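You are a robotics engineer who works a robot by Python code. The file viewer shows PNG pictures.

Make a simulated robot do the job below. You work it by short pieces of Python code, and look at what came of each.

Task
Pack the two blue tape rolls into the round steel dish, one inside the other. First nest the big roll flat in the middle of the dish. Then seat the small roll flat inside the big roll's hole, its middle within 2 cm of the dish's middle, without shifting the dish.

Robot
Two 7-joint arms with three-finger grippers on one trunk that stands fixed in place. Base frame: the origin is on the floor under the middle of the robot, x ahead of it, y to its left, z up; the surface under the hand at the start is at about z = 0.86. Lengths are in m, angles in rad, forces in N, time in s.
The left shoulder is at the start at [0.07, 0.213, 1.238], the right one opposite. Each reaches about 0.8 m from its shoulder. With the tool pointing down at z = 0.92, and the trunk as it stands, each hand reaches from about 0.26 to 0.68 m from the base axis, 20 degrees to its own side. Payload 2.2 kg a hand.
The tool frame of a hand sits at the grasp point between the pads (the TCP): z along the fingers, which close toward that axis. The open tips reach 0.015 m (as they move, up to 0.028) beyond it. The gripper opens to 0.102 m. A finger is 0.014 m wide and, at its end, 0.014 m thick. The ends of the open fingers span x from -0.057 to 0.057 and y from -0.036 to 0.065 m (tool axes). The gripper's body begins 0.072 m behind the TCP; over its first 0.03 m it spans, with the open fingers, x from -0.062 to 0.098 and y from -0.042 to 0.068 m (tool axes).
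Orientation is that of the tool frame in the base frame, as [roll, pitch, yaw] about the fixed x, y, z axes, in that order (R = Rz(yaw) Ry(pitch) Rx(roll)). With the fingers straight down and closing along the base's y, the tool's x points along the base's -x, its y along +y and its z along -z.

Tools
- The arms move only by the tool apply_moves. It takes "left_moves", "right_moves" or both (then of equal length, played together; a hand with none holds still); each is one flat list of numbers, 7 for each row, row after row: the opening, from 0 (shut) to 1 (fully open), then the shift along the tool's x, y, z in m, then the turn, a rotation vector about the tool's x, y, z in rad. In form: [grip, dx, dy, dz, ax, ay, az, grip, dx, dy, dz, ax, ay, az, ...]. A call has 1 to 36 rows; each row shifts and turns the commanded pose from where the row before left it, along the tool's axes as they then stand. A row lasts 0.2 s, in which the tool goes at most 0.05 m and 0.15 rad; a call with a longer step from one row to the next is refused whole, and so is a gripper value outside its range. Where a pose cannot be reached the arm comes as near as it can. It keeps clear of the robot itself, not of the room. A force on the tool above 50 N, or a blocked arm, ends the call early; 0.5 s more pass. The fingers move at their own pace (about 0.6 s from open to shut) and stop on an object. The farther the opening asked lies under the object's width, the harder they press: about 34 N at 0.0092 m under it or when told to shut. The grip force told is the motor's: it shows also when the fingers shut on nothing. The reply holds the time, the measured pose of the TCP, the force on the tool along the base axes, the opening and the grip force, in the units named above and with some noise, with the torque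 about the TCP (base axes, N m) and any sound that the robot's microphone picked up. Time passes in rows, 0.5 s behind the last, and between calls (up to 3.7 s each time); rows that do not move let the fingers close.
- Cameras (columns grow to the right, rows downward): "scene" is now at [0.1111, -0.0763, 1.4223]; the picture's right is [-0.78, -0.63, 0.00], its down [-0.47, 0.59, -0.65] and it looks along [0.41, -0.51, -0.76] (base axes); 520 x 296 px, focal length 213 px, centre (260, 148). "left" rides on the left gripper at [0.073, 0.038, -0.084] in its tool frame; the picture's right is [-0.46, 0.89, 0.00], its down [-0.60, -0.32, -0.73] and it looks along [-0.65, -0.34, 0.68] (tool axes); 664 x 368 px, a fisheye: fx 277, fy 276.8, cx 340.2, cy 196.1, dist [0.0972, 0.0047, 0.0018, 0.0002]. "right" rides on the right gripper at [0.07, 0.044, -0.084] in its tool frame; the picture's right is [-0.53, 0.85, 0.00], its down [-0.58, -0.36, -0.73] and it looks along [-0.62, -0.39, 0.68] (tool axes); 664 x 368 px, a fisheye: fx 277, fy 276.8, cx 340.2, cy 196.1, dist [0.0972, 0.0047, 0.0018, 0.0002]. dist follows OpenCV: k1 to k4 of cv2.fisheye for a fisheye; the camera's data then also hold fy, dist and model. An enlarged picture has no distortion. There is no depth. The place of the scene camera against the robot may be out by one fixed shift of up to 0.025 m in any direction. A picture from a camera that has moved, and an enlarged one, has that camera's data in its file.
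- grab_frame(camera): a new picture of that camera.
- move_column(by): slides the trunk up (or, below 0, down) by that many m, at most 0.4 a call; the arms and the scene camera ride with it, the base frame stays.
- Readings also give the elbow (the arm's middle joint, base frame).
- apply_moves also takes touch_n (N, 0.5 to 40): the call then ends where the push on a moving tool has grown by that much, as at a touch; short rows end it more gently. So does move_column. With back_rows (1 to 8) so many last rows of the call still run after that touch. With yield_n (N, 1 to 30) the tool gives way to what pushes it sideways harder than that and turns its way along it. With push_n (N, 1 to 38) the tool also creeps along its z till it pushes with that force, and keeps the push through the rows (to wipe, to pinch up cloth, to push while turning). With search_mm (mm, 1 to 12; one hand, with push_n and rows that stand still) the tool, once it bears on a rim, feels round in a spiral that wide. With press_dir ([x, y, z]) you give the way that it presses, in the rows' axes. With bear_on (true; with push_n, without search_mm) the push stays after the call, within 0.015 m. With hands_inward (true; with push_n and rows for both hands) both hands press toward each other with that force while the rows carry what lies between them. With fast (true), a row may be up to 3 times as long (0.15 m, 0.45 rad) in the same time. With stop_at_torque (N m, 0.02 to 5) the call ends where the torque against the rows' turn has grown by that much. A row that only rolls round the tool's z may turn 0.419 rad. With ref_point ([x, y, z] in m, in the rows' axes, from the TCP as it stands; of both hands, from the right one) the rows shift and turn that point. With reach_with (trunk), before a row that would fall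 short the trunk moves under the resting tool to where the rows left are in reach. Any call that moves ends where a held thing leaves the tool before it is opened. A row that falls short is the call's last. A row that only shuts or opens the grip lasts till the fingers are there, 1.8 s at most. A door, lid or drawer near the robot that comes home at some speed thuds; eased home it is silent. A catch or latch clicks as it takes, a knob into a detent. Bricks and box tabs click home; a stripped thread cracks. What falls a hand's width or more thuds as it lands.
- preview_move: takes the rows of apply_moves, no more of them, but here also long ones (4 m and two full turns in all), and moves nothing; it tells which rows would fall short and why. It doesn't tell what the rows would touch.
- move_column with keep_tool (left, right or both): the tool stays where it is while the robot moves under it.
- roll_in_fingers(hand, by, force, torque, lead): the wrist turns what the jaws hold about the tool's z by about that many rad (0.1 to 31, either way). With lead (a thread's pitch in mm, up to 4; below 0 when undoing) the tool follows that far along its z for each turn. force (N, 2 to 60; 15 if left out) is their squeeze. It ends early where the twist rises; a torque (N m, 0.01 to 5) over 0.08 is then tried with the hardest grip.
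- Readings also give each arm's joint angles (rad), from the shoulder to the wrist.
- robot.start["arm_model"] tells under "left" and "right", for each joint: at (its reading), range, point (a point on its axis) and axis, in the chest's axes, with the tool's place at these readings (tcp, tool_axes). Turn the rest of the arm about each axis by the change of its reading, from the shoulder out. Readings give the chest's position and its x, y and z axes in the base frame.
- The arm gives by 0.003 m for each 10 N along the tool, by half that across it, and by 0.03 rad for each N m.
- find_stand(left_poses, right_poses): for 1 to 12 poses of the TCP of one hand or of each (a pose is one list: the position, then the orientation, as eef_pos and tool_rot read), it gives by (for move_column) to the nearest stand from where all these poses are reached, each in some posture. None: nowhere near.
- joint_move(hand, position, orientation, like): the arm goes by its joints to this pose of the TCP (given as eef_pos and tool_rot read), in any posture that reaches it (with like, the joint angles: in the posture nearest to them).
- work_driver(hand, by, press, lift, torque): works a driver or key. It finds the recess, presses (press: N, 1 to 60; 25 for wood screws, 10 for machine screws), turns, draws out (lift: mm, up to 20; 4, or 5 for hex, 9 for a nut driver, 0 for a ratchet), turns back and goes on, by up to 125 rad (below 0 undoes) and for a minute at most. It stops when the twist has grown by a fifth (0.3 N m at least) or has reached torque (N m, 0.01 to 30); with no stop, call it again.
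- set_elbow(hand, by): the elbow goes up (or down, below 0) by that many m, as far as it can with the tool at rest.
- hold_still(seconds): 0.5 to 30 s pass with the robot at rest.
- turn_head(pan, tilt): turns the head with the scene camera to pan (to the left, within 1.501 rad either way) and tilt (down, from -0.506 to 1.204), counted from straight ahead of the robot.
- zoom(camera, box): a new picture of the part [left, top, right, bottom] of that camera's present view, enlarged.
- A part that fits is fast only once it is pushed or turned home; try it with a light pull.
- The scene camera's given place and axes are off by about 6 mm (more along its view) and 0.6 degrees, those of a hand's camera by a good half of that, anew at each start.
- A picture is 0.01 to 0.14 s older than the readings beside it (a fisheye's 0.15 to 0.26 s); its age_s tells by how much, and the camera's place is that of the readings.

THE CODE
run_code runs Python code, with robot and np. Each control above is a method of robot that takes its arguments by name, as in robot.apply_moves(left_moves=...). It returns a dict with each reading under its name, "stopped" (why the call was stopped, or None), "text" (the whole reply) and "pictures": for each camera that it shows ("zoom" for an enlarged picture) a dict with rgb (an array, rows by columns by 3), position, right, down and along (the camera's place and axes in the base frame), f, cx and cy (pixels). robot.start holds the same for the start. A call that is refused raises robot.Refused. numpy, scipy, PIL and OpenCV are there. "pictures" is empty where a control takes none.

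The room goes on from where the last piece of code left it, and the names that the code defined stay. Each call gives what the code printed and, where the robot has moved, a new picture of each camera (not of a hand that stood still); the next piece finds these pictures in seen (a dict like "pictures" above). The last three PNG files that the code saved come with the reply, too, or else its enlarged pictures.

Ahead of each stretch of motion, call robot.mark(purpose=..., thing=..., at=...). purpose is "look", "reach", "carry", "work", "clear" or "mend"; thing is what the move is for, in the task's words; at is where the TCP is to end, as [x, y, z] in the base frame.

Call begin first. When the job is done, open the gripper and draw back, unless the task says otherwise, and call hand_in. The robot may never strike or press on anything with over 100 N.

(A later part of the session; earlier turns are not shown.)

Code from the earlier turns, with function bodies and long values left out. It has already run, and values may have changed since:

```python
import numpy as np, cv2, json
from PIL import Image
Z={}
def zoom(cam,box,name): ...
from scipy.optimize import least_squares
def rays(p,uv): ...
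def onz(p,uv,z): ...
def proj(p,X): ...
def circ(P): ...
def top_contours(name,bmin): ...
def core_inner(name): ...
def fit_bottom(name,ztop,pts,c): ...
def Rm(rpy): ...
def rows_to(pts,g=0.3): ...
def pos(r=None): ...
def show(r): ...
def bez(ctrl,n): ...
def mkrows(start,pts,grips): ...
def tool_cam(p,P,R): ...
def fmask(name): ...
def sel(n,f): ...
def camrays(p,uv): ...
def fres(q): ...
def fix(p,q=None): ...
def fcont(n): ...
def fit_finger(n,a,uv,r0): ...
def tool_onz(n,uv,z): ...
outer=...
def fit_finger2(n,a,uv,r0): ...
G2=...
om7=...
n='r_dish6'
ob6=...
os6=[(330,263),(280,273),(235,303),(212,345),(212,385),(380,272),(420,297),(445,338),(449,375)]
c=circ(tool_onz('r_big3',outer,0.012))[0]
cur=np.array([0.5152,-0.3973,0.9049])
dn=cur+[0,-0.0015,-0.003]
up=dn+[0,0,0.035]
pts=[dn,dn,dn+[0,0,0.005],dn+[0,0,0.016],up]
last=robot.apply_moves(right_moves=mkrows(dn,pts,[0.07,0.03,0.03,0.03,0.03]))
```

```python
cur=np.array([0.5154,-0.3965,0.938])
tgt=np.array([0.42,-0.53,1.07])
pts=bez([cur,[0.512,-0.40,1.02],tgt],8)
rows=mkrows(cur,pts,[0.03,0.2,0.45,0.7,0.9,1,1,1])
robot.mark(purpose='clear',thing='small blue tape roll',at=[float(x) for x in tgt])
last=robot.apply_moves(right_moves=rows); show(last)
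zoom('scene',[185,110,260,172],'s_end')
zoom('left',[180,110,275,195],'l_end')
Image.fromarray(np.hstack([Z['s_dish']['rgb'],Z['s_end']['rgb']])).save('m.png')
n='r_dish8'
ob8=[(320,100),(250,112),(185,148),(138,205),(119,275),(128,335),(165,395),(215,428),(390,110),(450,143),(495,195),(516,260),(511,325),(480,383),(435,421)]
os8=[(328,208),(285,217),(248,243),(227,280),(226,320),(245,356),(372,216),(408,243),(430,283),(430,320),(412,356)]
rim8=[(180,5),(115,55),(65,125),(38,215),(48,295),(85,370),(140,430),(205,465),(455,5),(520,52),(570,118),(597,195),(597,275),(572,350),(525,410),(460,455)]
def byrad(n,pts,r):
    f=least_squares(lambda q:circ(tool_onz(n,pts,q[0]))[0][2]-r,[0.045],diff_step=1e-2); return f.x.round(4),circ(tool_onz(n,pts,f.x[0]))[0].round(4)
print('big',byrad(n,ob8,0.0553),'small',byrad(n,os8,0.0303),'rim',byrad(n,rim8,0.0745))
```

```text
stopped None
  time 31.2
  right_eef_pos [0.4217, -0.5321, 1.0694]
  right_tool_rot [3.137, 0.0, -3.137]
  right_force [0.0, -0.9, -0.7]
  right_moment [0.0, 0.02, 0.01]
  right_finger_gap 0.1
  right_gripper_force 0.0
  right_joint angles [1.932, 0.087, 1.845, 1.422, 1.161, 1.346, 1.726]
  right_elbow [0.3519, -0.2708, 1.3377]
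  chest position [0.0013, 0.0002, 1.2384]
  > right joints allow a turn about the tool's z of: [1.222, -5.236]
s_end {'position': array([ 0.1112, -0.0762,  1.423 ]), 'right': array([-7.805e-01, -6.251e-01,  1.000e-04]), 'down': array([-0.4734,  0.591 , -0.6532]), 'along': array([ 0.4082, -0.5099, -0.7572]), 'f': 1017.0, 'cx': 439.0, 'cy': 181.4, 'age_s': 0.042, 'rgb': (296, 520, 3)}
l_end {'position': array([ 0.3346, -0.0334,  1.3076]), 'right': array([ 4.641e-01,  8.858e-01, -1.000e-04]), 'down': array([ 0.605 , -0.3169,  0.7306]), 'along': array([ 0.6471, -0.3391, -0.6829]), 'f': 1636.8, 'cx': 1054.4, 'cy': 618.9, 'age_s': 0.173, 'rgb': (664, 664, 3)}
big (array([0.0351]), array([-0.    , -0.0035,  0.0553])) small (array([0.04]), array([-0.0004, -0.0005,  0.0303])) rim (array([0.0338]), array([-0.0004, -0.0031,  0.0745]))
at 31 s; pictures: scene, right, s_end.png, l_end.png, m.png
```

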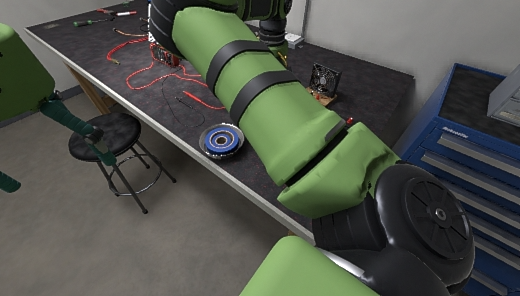

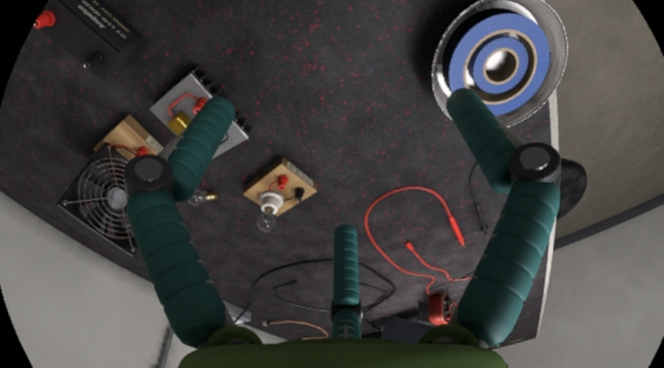

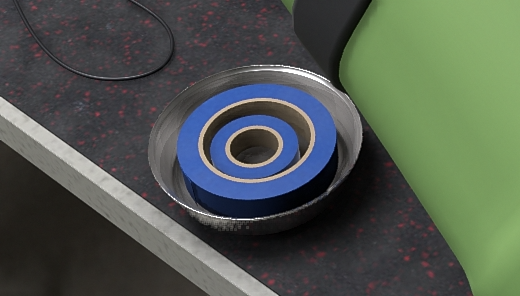

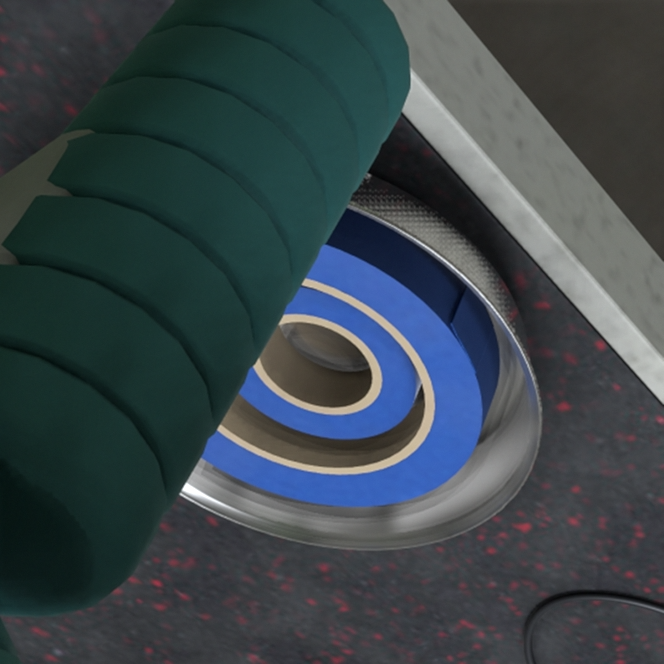

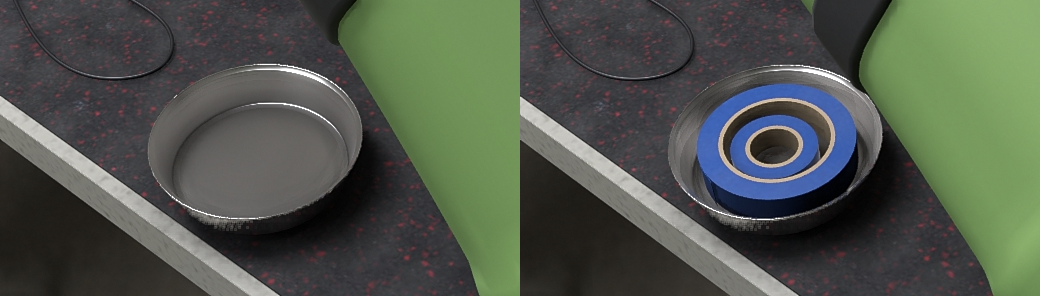

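Request:
hand_in()

```text
Handed in.
```

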